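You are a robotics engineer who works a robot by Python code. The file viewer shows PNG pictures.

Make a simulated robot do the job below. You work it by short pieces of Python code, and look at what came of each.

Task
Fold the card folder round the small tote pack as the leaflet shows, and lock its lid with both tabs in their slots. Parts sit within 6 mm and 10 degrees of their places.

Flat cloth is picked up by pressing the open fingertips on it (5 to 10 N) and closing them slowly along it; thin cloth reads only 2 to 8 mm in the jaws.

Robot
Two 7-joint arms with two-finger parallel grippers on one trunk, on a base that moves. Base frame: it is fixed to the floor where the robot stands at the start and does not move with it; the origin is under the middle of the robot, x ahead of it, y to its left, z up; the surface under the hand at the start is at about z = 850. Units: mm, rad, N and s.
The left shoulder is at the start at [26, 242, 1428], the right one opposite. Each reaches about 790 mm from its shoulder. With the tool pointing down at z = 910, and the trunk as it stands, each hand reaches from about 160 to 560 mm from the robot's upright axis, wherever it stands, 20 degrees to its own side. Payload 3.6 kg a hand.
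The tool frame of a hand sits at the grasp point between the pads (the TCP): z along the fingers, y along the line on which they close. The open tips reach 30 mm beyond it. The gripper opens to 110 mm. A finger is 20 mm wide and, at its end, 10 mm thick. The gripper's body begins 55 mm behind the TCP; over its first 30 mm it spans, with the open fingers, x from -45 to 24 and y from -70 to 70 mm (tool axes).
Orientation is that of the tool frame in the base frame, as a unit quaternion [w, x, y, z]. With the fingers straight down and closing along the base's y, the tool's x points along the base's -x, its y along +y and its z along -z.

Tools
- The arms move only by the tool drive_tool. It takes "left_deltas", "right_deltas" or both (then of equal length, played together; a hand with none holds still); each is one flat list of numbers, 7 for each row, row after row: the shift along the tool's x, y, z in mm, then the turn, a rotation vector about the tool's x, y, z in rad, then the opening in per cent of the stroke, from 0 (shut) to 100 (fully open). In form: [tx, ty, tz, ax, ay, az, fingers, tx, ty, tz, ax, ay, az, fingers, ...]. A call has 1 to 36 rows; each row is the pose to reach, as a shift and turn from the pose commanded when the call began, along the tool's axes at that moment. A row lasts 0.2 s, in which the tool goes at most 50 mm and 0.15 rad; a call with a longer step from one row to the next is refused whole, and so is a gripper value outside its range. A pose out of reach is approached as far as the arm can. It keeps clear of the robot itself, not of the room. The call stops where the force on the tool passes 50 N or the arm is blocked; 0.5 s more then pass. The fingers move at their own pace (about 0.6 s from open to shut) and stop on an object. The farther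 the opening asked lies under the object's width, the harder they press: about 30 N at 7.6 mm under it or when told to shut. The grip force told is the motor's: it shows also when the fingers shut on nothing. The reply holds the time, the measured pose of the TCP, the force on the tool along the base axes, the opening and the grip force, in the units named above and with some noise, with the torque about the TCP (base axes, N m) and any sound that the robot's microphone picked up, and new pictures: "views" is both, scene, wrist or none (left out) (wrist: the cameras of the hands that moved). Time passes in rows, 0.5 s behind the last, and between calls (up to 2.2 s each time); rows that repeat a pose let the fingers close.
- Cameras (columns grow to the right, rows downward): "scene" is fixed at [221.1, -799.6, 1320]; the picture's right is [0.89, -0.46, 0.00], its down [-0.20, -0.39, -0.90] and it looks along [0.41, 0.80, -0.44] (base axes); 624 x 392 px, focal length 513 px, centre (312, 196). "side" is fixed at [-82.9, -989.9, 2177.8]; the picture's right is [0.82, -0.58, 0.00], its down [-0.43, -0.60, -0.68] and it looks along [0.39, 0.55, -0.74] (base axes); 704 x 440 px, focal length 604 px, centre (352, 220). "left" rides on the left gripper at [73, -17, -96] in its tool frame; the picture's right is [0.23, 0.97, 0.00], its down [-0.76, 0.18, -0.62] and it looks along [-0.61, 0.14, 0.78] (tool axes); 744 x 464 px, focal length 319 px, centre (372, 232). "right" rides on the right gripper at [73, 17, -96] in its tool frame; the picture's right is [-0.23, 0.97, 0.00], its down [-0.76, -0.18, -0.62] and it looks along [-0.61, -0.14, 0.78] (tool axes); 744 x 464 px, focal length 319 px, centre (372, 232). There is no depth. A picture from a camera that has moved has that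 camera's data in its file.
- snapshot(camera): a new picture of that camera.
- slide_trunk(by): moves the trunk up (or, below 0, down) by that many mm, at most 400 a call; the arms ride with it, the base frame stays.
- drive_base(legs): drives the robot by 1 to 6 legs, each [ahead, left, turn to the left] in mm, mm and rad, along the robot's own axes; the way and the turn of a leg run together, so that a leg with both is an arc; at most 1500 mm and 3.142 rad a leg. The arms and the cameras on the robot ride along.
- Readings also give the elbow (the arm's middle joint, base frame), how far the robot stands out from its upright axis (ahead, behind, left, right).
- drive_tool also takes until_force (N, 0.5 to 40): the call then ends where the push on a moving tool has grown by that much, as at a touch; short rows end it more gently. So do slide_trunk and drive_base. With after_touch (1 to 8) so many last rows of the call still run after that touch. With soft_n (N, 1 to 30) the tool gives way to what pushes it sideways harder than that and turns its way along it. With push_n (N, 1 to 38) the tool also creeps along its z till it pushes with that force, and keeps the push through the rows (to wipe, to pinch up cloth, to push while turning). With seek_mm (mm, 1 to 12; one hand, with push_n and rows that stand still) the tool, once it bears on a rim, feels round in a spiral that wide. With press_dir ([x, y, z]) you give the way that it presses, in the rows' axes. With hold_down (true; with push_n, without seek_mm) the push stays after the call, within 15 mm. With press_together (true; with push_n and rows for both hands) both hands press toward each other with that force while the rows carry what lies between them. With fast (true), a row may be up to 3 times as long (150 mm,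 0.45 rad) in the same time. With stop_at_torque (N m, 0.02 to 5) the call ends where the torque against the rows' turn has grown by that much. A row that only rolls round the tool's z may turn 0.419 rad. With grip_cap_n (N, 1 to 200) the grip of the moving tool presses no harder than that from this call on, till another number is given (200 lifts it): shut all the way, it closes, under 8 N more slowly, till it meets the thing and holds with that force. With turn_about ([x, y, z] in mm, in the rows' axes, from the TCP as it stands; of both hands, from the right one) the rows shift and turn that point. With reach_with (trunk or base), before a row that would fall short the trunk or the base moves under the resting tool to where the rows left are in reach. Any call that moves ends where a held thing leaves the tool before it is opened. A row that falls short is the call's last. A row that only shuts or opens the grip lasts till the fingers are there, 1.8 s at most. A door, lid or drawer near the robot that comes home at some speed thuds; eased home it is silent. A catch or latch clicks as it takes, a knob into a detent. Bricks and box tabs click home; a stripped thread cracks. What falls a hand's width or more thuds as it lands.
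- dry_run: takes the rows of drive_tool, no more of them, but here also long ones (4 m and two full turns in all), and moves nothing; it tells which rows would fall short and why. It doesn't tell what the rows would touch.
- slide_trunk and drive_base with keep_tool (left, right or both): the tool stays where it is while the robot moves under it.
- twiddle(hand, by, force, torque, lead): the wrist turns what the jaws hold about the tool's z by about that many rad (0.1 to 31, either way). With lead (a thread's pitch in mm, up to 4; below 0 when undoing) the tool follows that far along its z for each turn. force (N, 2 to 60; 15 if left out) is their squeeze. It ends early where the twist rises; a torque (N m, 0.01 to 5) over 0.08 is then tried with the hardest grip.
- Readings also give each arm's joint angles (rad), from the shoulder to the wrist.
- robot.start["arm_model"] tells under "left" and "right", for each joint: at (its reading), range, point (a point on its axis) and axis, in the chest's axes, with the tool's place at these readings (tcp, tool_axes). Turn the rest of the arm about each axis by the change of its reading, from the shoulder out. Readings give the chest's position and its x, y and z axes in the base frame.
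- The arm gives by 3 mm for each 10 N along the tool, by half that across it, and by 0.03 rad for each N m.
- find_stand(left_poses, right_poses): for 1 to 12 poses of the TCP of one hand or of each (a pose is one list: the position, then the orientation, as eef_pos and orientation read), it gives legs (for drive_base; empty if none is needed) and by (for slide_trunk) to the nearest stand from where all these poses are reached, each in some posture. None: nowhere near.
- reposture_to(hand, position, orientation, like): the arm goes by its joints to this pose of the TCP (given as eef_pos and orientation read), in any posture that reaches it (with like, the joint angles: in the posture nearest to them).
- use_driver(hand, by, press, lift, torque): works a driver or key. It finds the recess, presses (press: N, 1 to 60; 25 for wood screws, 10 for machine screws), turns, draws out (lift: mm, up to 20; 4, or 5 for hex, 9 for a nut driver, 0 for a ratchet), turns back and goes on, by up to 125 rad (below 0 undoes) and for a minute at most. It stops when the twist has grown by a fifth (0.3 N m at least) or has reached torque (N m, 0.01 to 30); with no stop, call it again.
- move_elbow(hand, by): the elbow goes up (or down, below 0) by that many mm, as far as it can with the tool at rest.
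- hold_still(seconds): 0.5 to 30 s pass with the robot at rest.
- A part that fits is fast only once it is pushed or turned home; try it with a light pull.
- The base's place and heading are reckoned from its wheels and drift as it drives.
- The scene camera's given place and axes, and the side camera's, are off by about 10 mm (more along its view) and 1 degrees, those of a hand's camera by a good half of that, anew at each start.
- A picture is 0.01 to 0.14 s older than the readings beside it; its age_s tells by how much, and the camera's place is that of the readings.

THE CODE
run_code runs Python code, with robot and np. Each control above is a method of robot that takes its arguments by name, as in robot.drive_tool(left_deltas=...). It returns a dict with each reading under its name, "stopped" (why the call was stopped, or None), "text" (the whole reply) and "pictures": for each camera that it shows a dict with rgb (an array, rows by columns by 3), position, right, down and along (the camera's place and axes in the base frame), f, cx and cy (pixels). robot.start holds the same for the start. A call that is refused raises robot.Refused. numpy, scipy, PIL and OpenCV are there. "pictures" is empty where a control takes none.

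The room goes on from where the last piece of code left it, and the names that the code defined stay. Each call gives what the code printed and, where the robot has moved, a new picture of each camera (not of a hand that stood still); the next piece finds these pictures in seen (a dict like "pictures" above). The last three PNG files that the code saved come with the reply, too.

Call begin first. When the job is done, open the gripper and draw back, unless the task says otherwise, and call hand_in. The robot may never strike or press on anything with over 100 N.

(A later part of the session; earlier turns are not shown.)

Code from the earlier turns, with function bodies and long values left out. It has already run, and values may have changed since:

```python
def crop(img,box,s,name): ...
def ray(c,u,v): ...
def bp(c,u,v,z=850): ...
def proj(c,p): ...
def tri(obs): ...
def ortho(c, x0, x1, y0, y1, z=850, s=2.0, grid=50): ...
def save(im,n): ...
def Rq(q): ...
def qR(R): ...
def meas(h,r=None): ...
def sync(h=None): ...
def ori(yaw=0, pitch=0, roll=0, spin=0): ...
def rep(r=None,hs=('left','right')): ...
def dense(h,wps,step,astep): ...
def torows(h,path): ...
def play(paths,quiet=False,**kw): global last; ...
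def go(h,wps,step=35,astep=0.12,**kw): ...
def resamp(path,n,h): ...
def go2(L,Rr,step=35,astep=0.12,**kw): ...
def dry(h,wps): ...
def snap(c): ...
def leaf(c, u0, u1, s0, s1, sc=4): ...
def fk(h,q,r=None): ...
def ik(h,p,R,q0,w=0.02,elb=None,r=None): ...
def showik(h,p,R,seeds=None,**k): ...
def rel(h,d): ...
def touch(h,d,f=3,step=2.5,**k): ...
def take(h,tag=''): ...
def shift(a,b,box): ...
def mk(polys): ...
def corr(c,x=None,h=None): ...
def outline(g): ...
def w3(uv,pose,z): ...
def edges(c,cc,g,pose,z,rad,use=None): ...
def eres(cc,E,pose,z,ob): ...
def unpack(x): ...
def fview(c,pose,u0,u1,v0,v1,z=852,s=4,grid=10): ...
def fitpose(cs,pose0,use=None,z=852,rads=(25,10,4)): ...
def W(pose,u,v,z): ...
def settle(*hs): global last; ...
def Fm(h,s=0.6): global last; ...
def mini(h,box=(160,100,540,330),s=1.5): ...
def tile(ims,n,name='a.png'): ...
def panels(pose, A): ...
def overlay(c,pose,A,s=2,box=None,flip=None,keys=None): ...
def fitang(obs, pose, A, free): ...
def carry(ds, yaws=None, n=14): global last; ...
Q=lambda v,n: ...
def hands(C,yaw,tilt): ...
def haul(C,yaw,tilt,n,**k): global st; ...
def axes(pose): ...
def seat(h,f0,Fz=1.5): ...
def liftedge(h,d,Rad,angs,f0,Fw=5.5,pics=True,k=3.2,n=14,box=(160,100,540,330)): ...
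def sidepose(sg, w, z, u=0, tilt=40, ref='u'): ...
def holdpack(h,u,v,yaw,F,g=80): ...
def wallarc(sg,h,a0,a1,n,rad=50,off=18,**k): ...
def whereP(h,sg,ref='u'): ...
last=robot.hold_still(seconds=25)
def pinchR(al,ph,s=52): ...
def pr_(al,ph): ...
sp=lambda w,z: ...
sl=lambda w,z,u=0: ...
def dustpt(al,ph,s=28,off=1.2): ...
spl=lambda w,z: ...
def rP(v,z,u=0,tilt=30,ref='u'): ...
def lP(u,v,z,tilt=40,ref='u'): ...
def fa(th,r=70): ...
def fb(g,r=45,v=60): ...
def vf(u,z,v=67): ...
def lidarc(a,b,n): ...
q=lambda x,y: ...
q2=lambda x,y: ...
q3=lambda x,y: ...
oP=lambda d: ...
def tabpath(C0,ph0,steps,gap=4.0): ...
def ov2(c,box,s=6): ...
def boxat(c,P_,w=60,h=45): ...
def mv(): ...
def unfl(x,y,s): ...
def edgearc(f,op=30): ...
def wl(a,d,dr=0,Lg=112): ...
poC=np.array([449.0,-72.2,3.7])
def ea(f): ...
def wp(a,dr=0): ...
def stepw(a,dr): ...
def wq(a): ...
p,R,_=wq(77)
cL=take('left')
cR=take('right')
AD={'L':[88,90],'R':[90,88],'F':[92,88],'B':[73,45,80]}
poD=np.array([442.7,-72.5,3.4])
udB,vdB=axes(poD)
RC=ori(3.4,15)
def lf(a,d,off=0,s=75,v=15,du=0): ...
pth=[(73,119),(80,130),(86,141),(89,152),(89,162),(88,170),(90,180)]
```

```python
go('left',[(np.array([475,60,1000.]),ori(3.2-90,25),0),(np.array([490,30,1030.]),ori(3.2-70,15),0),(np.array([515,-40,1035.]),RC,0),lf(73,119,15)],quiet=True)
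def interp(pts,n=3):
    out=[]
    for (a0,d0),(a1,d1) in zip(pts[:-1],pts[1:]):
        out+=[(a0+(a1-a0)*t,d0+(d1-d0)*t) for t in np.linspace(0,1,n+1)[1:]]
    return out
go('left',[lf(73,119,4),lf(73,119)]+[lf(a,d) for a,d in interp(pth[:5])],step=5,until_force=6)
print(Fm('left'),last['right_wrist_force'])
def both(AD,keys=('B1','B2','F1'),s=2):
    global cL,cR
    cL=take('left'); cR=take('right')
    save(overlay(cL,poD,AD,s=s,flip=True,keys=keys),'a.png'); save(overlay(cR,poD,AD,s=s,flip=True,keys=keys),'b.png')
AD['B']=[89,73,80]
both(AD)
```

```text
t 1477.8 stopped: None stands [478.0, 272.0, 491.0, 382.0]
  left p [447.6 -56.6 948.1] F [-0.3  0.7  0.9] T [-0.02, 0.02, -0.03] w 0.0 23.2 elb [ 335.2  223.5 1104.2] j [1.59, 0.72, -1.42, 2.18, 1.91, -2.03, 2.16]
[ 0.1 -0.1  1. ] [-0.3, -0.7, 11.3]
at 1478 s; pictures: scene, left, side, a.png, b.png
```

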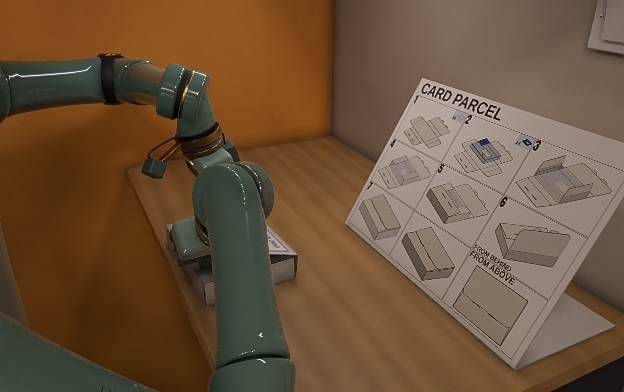

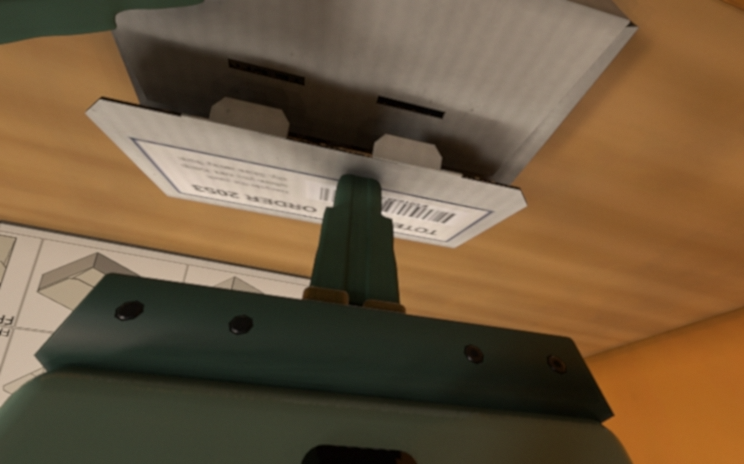

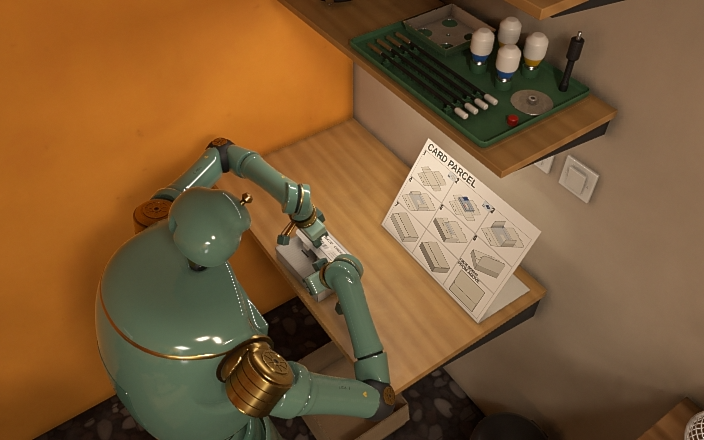

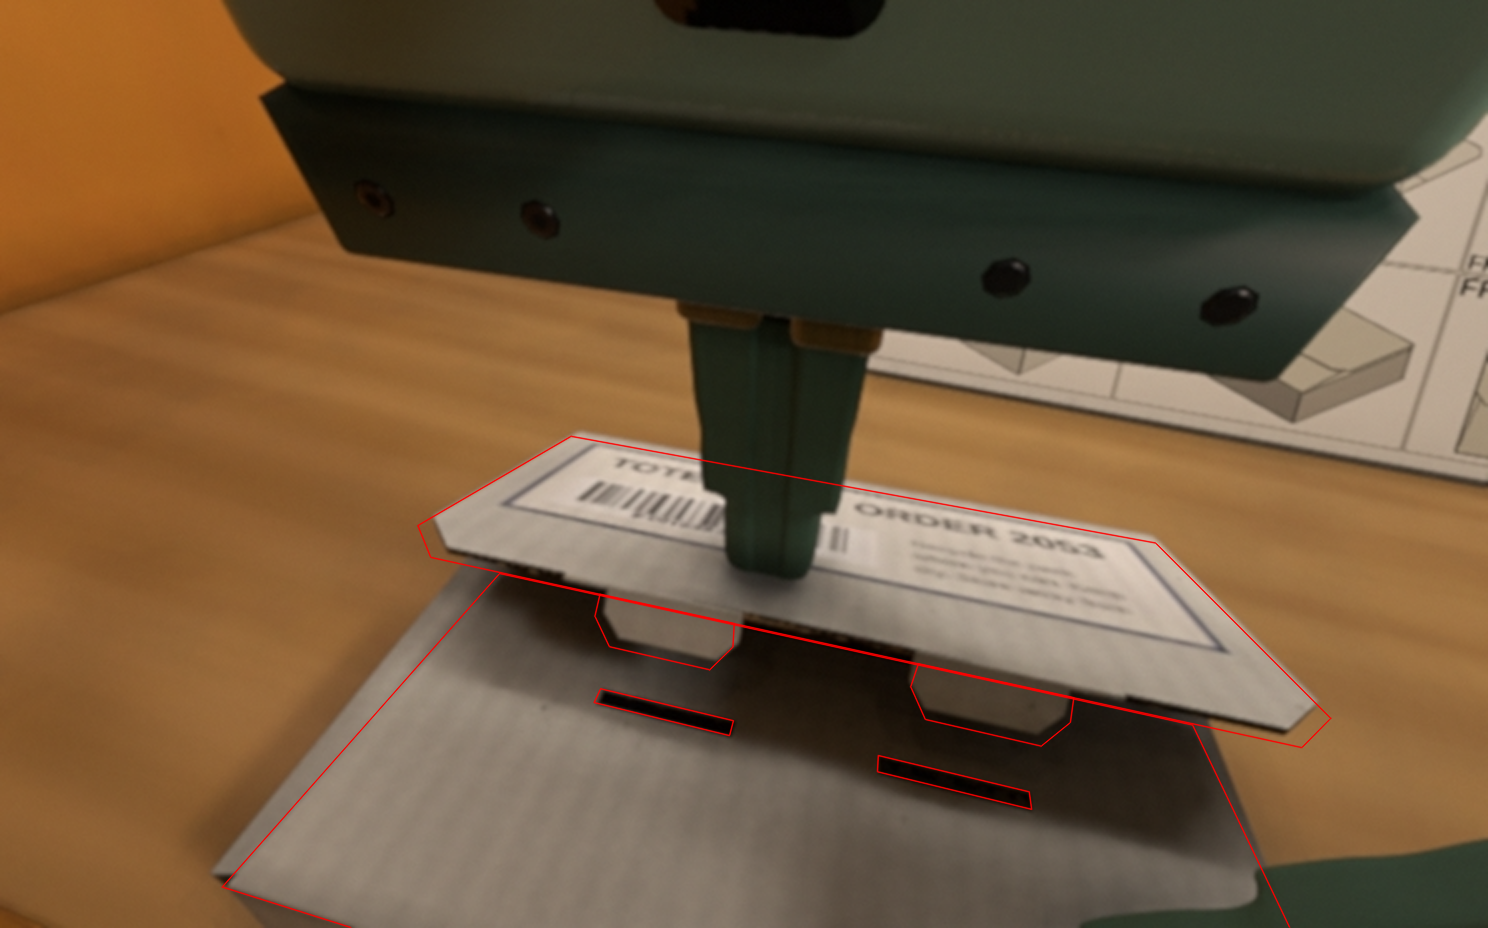

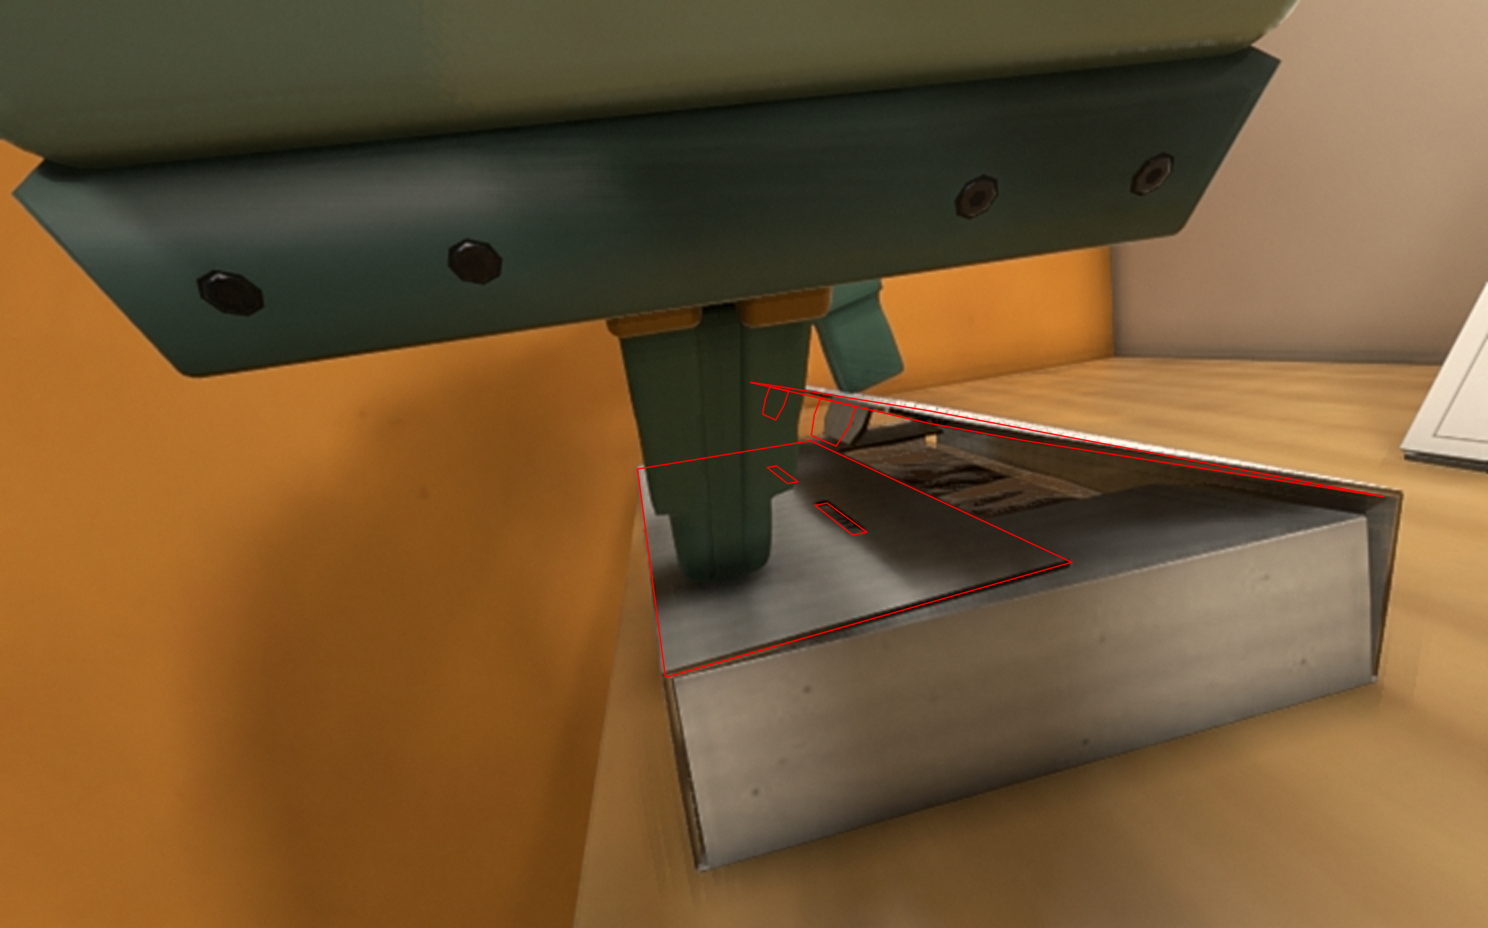

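```python
def zoom():
    global cL,cR
    cL=take('left'); cR=take('right')
    a=overlay(cL,poD,None,s=4,box=(200,40,480,190),flip=True)
    b=overlay(cR,poD,None,s=8,box=(255,175,395,270),flip=True)
    return a,b
def zs(): 
    a,b=zoom(); save(np.vstack([a,b]),'a.png')
go('left',[lf(89,d) for d in (164,166,168,170)],step=3,until_force=4)
print(Fm('left'),last['right_wrist_force'])
zs()
```

```text
t 1479.5 stopped: None stands [475.0, 272.0, 492.0, 382.0]
  left p [443.8 -56.1 938.1] F [-0.6 -0.1  0.4] T [0.0, 0.01, 0.0] w 0.0 23.7 elb [ 335.5  223.1 1097. ] j [1.56, 0.72, -1.43, 2.19, 1.88, -2.02, 2.16]
[-0.8  0.6  1.2] [-1.2, -0.6, 10.7]
at 1480 s; pictures: scene, left, side, a.png
```

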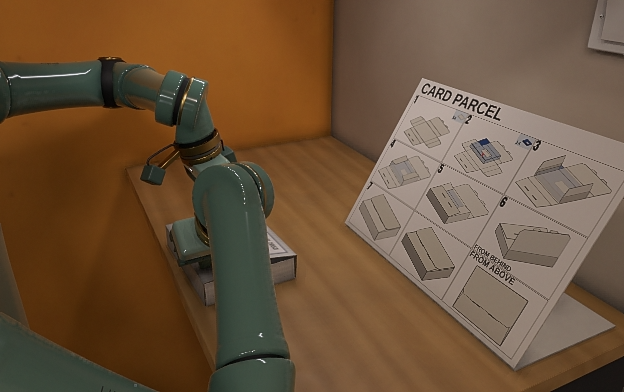

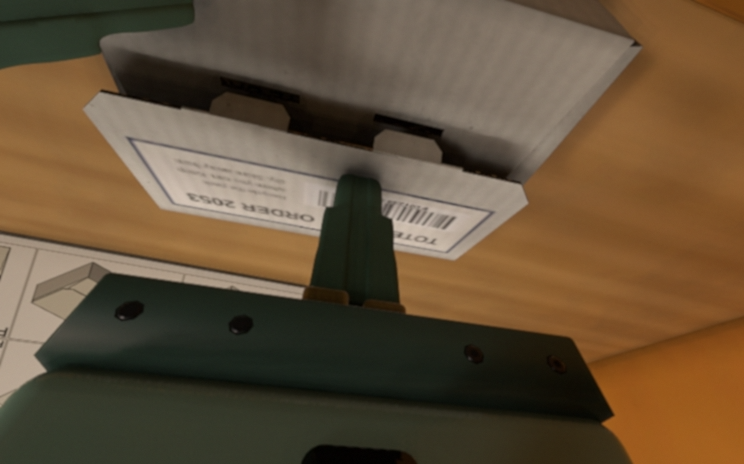

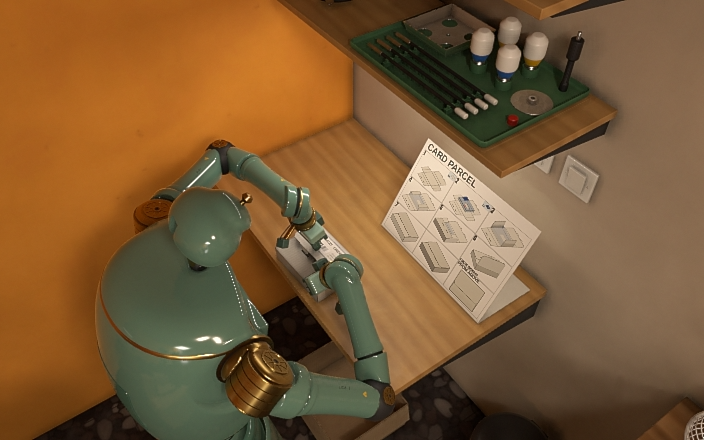

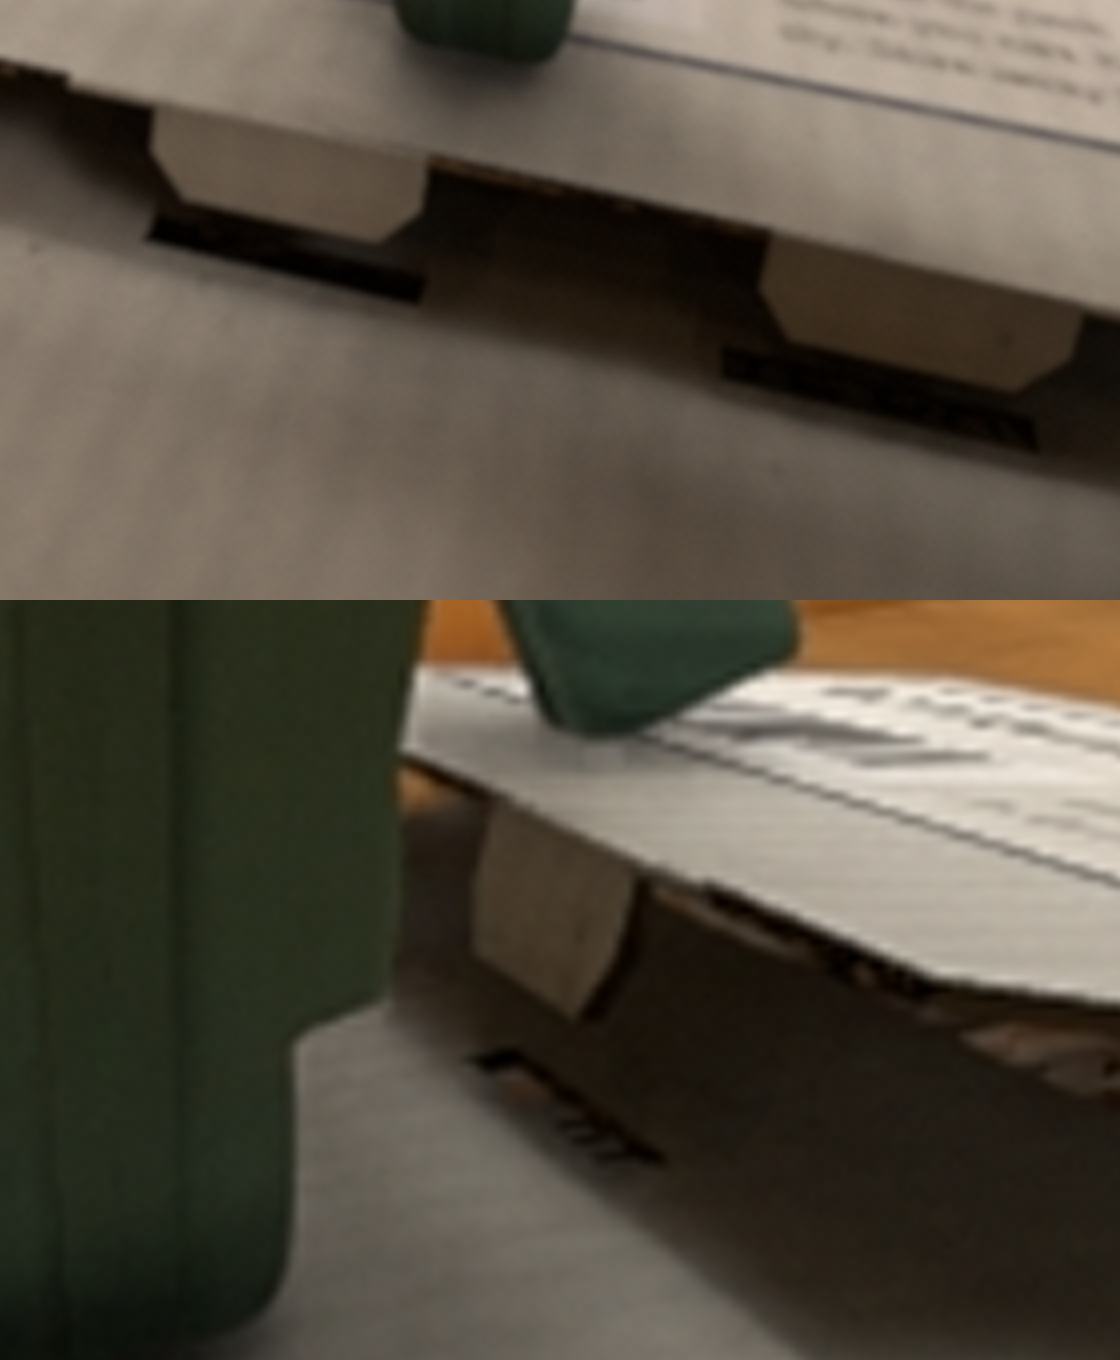

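```python
zl=lambda x,y:(corr(cL),480-x/4,190-y/4)
zr=lambda x,y:(corr(cR),395-x/8,270-(y-600)/8)
def uvz(p): q=p-[poD[0],poD[1],851]; return np.array([q@udB,q@vdB,q[2]]).round(1)
for n,a,b in [('tip far',(790,340),(475,950)),('tip near',(1020,392),(578,1018)),('slot far front',(722,378),(462,1060)),('slot far back',(725,347),(515,1047)),('slot near back',(1033,420),(665,1160)),('root far',(770,232),(502,800)),('root near',(1083,305),(640,872))]:
    p,e=tri([zl(*a),zr(*b)]); print(n,uvz(p),e)
# left tab with the same height
zt=tri([zl(1020,392),zr(578,1018)])[0][2]; zsl=tri([zl(725,347),zr(515,1047)])[0][2]
for n,a,z in [('Ltip1',(183,200),zt),('Ltip2',(380,243),zt),('Lslot ff',(146,240),zsl),('Lslot fr',(420,304),zsl),('Lslot bl',(160,213),zsl),('Lslot br',(425,275),zsl)]:
    print(n,uvz(bp(*zl(*a),z)))
```

```text
tip far [-20.3 -21.5  48.7] [array([ 0.1, -0.6]), array([-0.3,  0.3])]
tip near [-20.3 -44.2  48.6] [array([ 0.1, -0.9]), array([-0.5,  0.5])]
slot far front [-20.7 -16.4  39.3] [array([ 0.2, -1.4]), array([-0.7,  0.6])]
slot far back [-16.7 -16.6  39.4] [array([ 0.1, -0.7]), array([-0.4,  0.4])]
slot near back [-17.1 -48.9  39.6] [array([ 0.1, -1. ]), array([-0.6,  0.6])]
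root far [-15.5 -17.3  58.6] [array([ 0.2, -0.8]), array([-0.4,  0.4])]
root near [-16.  -47.6  58.3] [array([ 0.3, -1.4]), array([-0.7,  0.8])]
Ltip1 [-19.9  44.2  48.6]
Ltip2 [-19.6  21.9  48.6]
Lslot ff [-19.9  49.3  39.4]
Lslot fr [-19.8  17.   39.4]
Lslot bl [-16.   49.2  39.4]
Lslot br [-16.1  17.3  39.4]
at 1480 s; pictures: none, as the robot has not moved
```

```python
go('left',[lf(89,172,du=0.8),lf(89,174,du=1.2),lf(89,175.3,du=1.2)],step=2,until_force=3)
print(Fm('left'),last['right_wrist_force'])
zs()
```

```text
t 1481.5 stopped: None stands [475.0, 272.0, 491.0, 382.0]
  left p [446.3 -56.3 932.3] F [-0.6 -0.2  1.5] T [0.0, -0.01, 0.01] w 0.0 23.1 elb [ 333.   220.5 1095.3] j [1.54, 0.72, -1.43, 2.19, 1.85, -2.01, 2.15]
[-0.6  0.9  1.7] [1.1, 0.1, 10.6]
at 1482 s; pictures: scene, left, side, a.png
```

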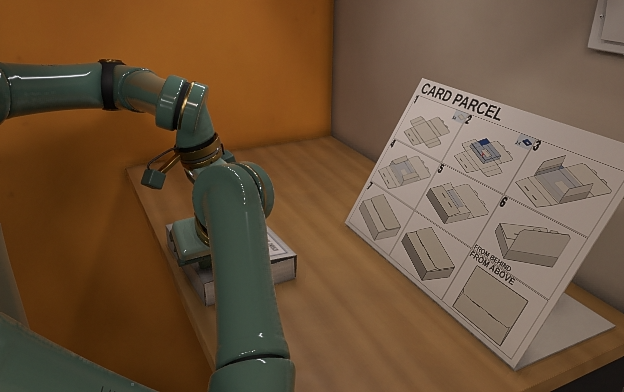

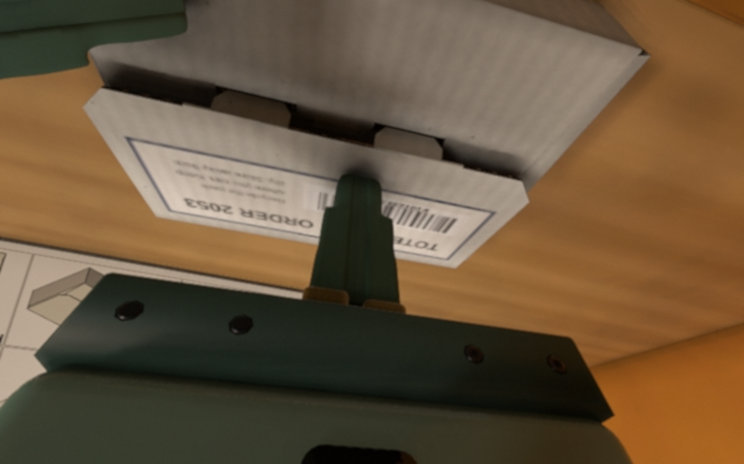

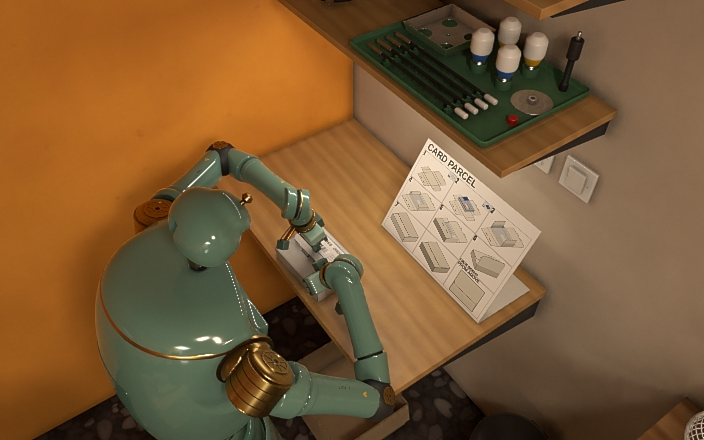

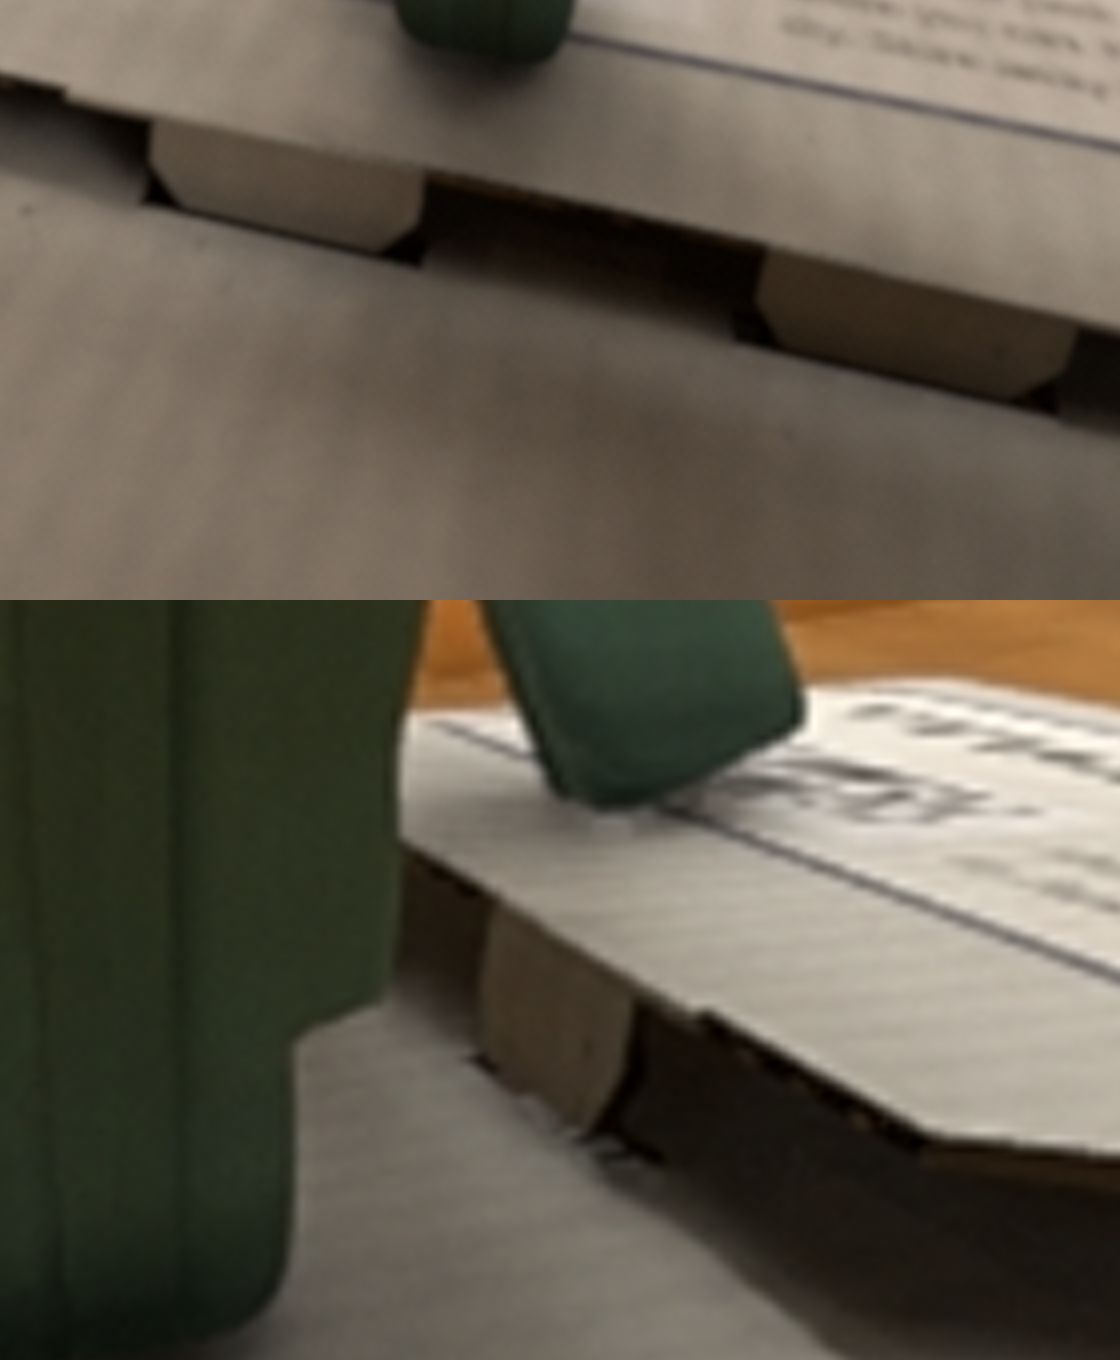

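```python
go('left',[lf(89,175.6,du=1.7),lf(89,176.5,du=1.6),lf(89,177.5,du=1.3)],step=1,until_force=4)
print(Fm('left'),last['right_wrist_force'])
zs()
```

```text
t 1483.5 stopped: None stands [475.0, 272.0, 491.0, 382.0]
  left p [445.4 -56.5 929.1] F [-0.4 -0.5  0.8] T [0.01, 0.02, 0.06] w 0.0 23.7 elb [ 334.5  221.2 1089.9] j [1.54, 0.72, -1.43, 2.19, 1.84, -2.01, 2.15]
[-1.1 -0.1  0.1] [-0.2, -0.1, 11.3]
at 1484 s; pictures: scene, left, side, a.png
```

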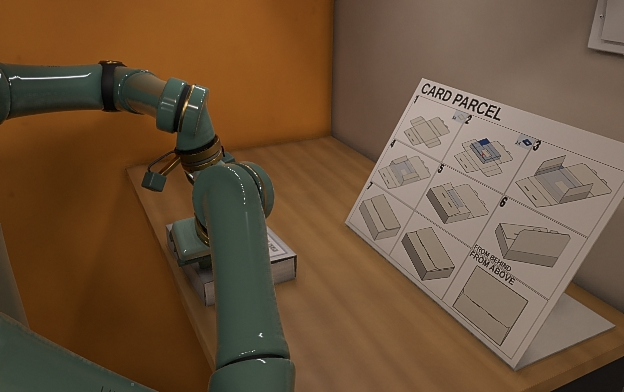

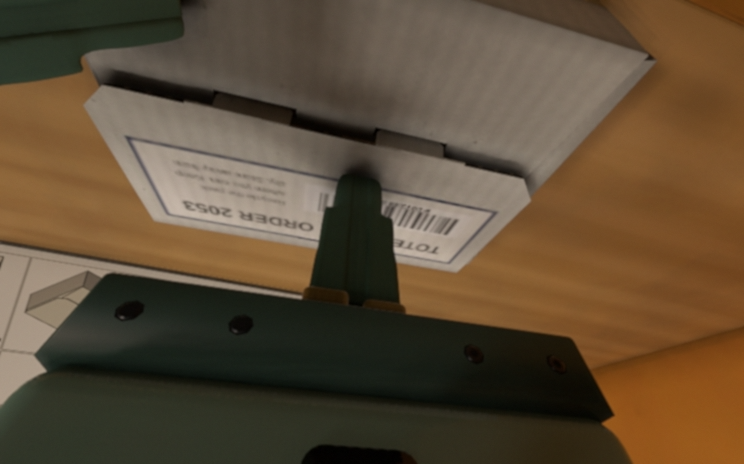

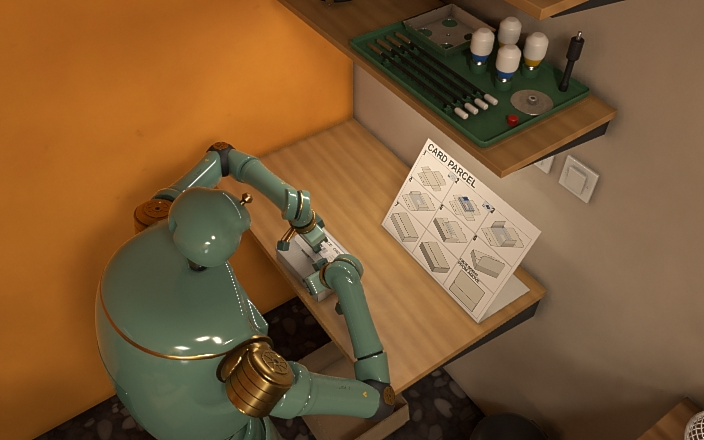

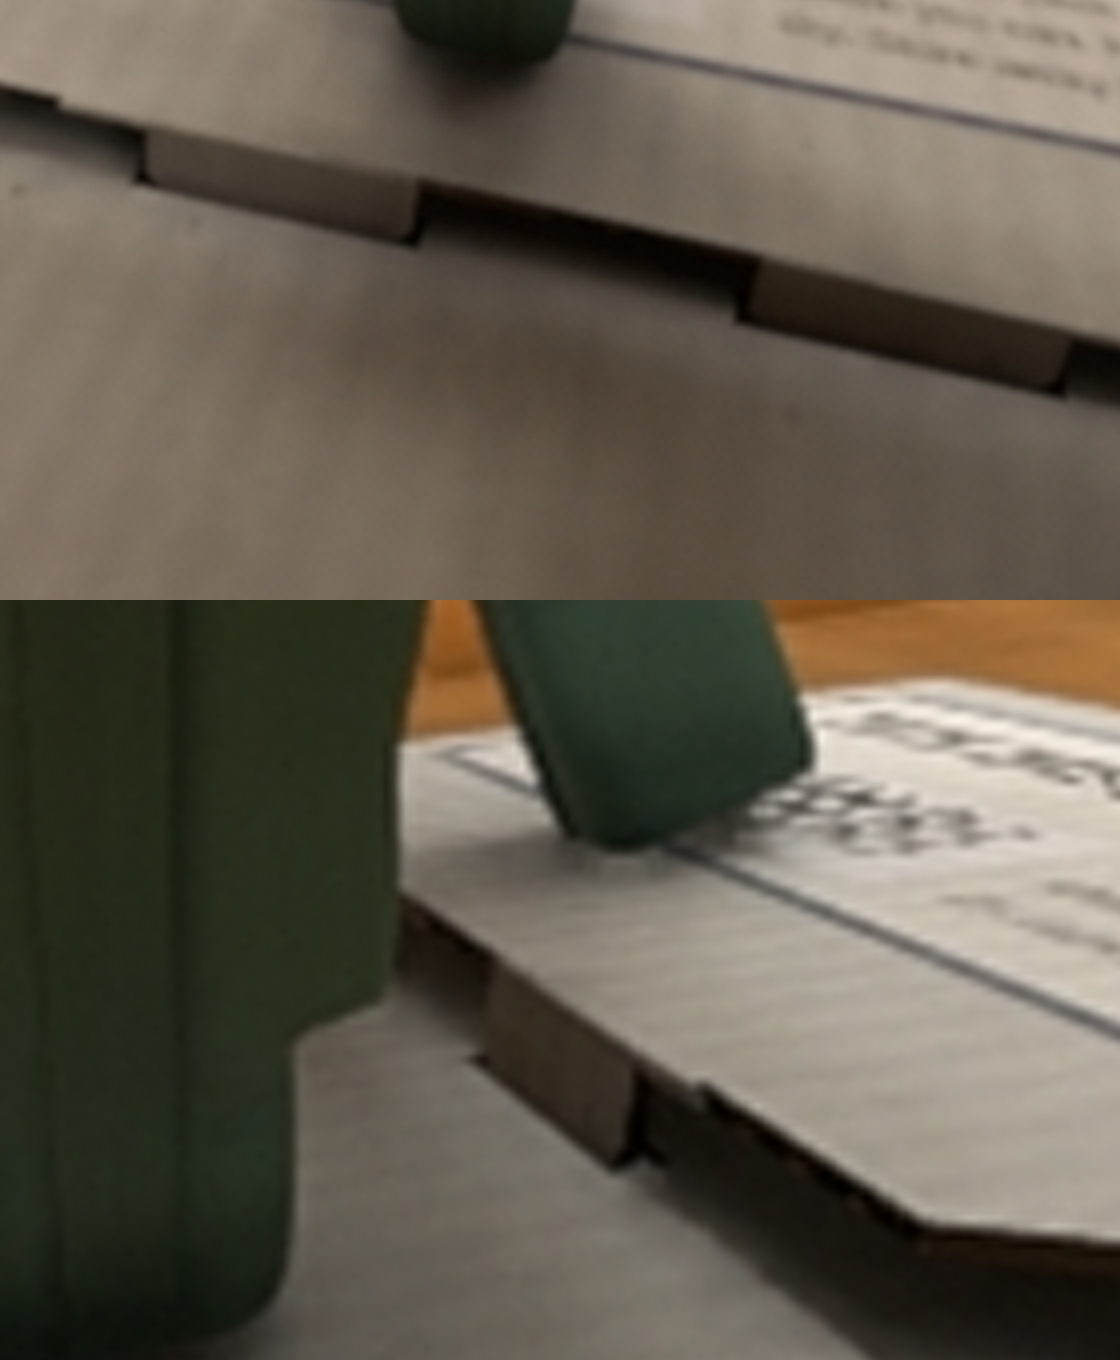

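```python
for d,du in ((179,0.3),(180.5,-0.6),(182,-1.0),(183.5,-1.0)):
    go('left',[lf(89,d,du=du)],step=1,until_force=10)
    txt=last['text']; st_=last['stopped']
    F=Fm('left'); print(d,F,last['right_wrist_force'],[l for l in last['text'].split('\n') if 'ound' in l or 'lick' in l])
    if st_ or F[2]>8: break
zs()
```

```text
t 1484.9 stopped: None stands [474.0, 272.0, 492.0, 382.0]
  left p [444.1 -56.2 926.8] F [-0.4  0.1  0.3] T [0.01, -0.01, 0.0] w 0.0 23.7 elb [ 334.9  225.2 1088.5] j [1.52, 0.72, -1.42, 2.2, 1.84, -2.02, 2.16]
179 [-1.  -0.4 -0.2] [-0.1, 0.0, 11.0] []
t 1486.6 stopped: None stands [473.0, 272.0, 492.0, 382.0]
  left p [442.3 -56.4 923.7] F [-1.6 -0.4  1.9] T [-0.04, 0.01, 0.03] w 0.0 23.5 elb [ 332.5  221.2 1086.3] j [1.52, 0.72, -1.42, 2.2, 1.83, -2.02, 2.16]
  !! heard: click, click
180.5 [-0.1  0.5  0.2] [1.1, 0.2, 10.9] []
t 1488.0 stopped: None stands [473.0, 272.0, 491.0, 382.0]
  left p [441.9 -56.5 924.2] F [ 0.1 -0.3  2.9] T [-0.04, 0.03, -0.02] w 0.0 23.4 elb [ 332.1  221.5 1083.8] j [1.51, 0.72, -1.42, 2.2, 1.83, -2.02, 2.16]
182 [-0.9  0.3  2.4] [0.0, 0.5, 11.1] []
t 1489.4 stopped: None stands [472.0, 272.0, 492.0, 382.0]
  left p [441.8 -56.4 923.8] F [-1.5 -0.9  8.4] T [-0.06, 0.05, 0.01] w 0.0 23.4 elb [ 332.6  223.4 1083.1] j [1.51, 0.72, -1.42, 2.2, 1.83, -2.02, 2.16]
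183.5 [-1.3 -0.2  7.5] [0.7, 0.9, 10.5] []
at 1490 s; pictures: scene, left, side, a.png
```

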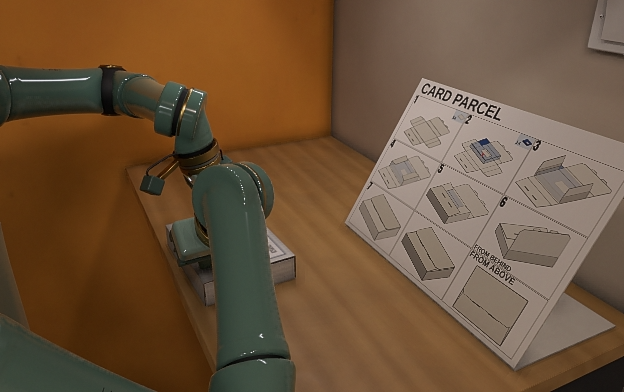

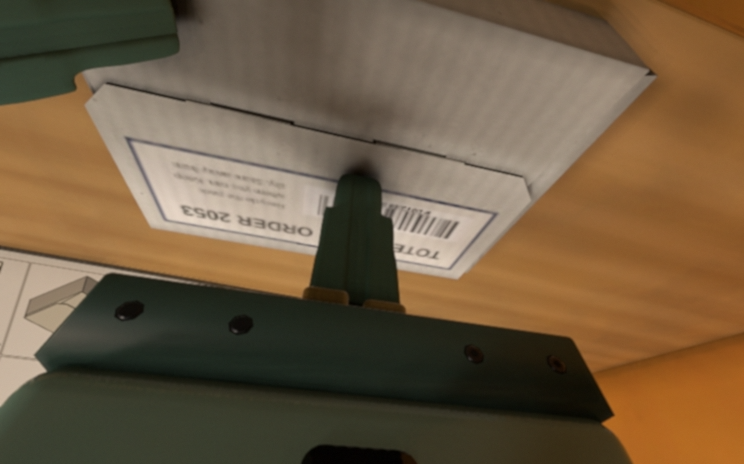

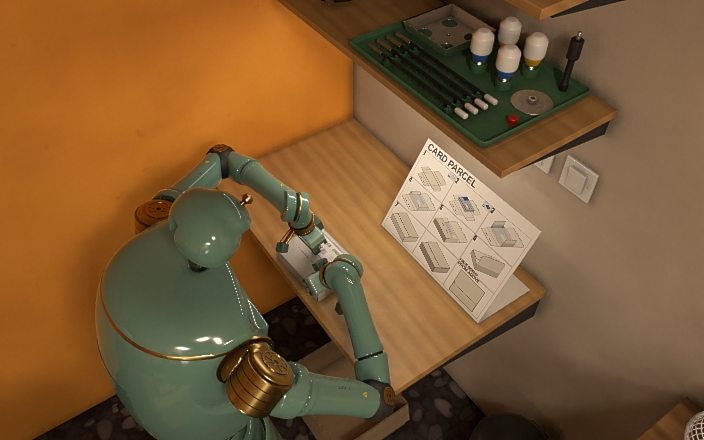

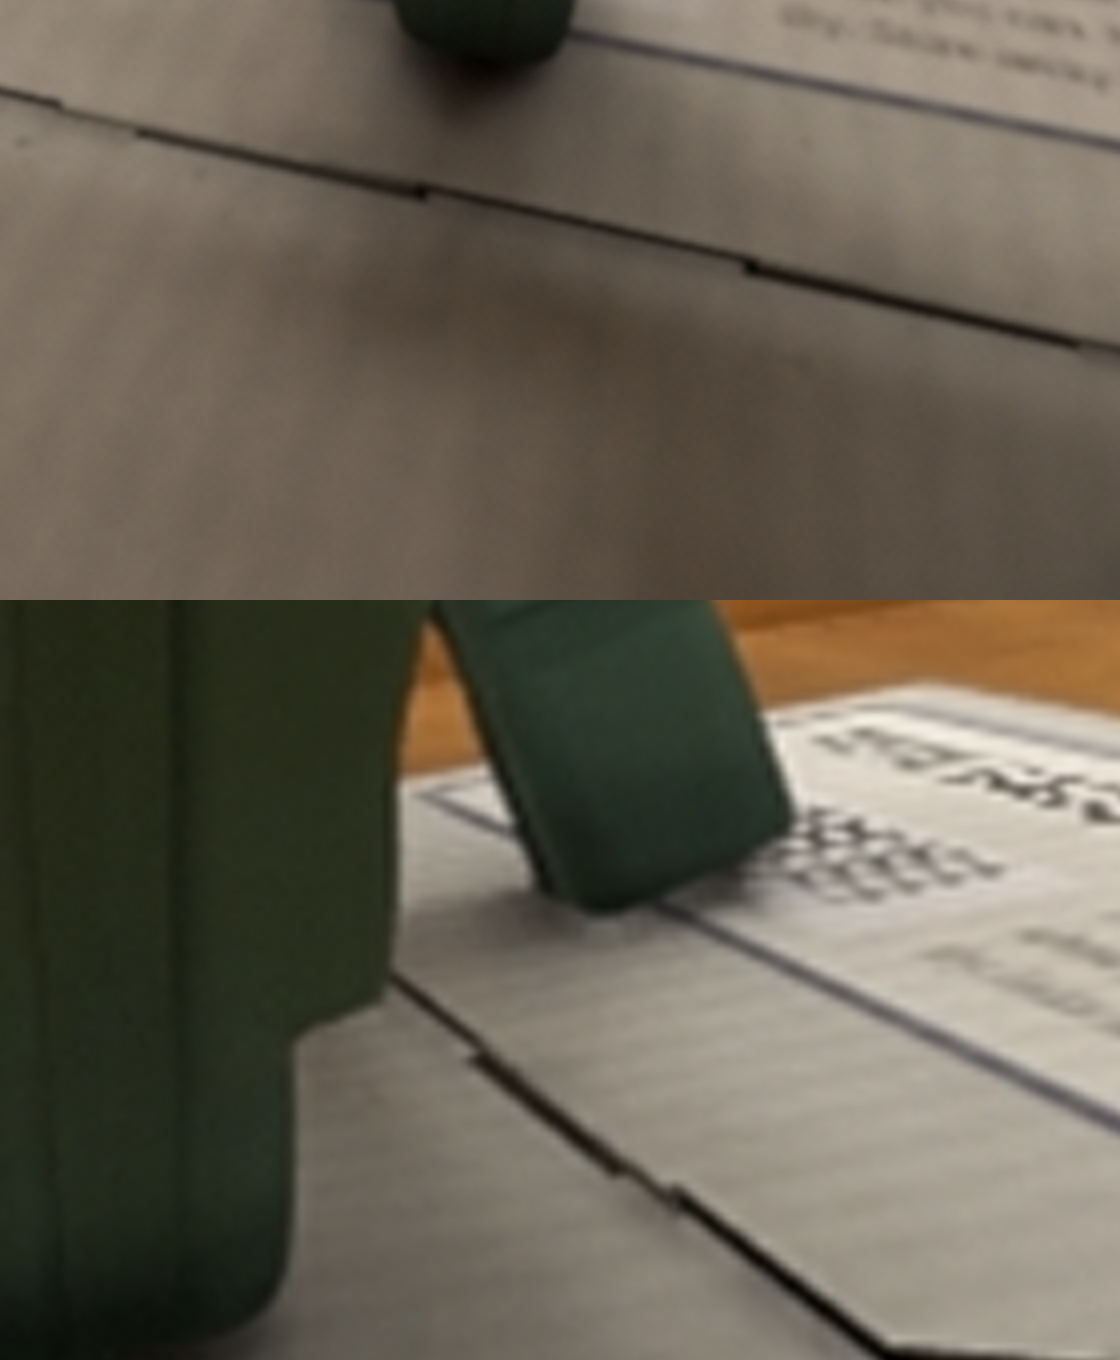

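```python
print(Fm('left',25),Fm('left',25))
go('right',[(rel('right',[0,0,6]),)],step=1.5,quiet=True)
go('right',[(rel('right',[0,-10,20]),)],step=6)
go('left',[(rel('left',[0,0,6]),)],step=1.5)
go('left',[(rel('left',[0,0,25]),)],step=6)
robot.hold_still(seconds=3); 
AD['B']=[88,92,80]; AD['F']=[92,88]
both(AD,keys=('B0','B1','F0','base','L0','R0'))
```

```text
[ 0.  -0.7  6.6] [-0.6 -0.4  7.7]
t 1542.4 stopped: None stands [473.0, 272.0, 492.0, 392.0]
  right p [ 389.1 -160.7  941.1] F [ 0.  -0.1  0.1] T [0.02, -0.04, -0.02] w 0.0 22.5 elb [ 319.5 -527.2  947.3] j [1.02, 0.34, -0.96, 2.08, 1.72, -1.73, 0.32]
t 1543.7 stopped: None stands [473.0, 272.0, 491.0, 391.0]
  left p [443.6 -58.1 927.4] F [0.3 0.6 1.2] T [0.0, -0.01, 0.01] w 0.0 23.2 elb [ 333.9  223.  1085.5] j [1.52, 0.72, -1.42, 2.2, 1.84, -2.02, 2.17]
  !! heard: click, click, click, click, click, click, click, click
t 1545.1 stopped: None stands [474.0, 272.0, 491.0, 391.0]
  left p [443.8 -57.  950.6] F [-0.5  0.   0. ] T [0.01, 0.05, -0.01] w 0.0 23.1 elb [ 334.6  220.  1100.9] j [1.6, 0.72, -1.42, 2.2, 1.93, -2.05, 2.18]
at 1548 s; pictures: scene, right, left, side, a.png, b.png
```

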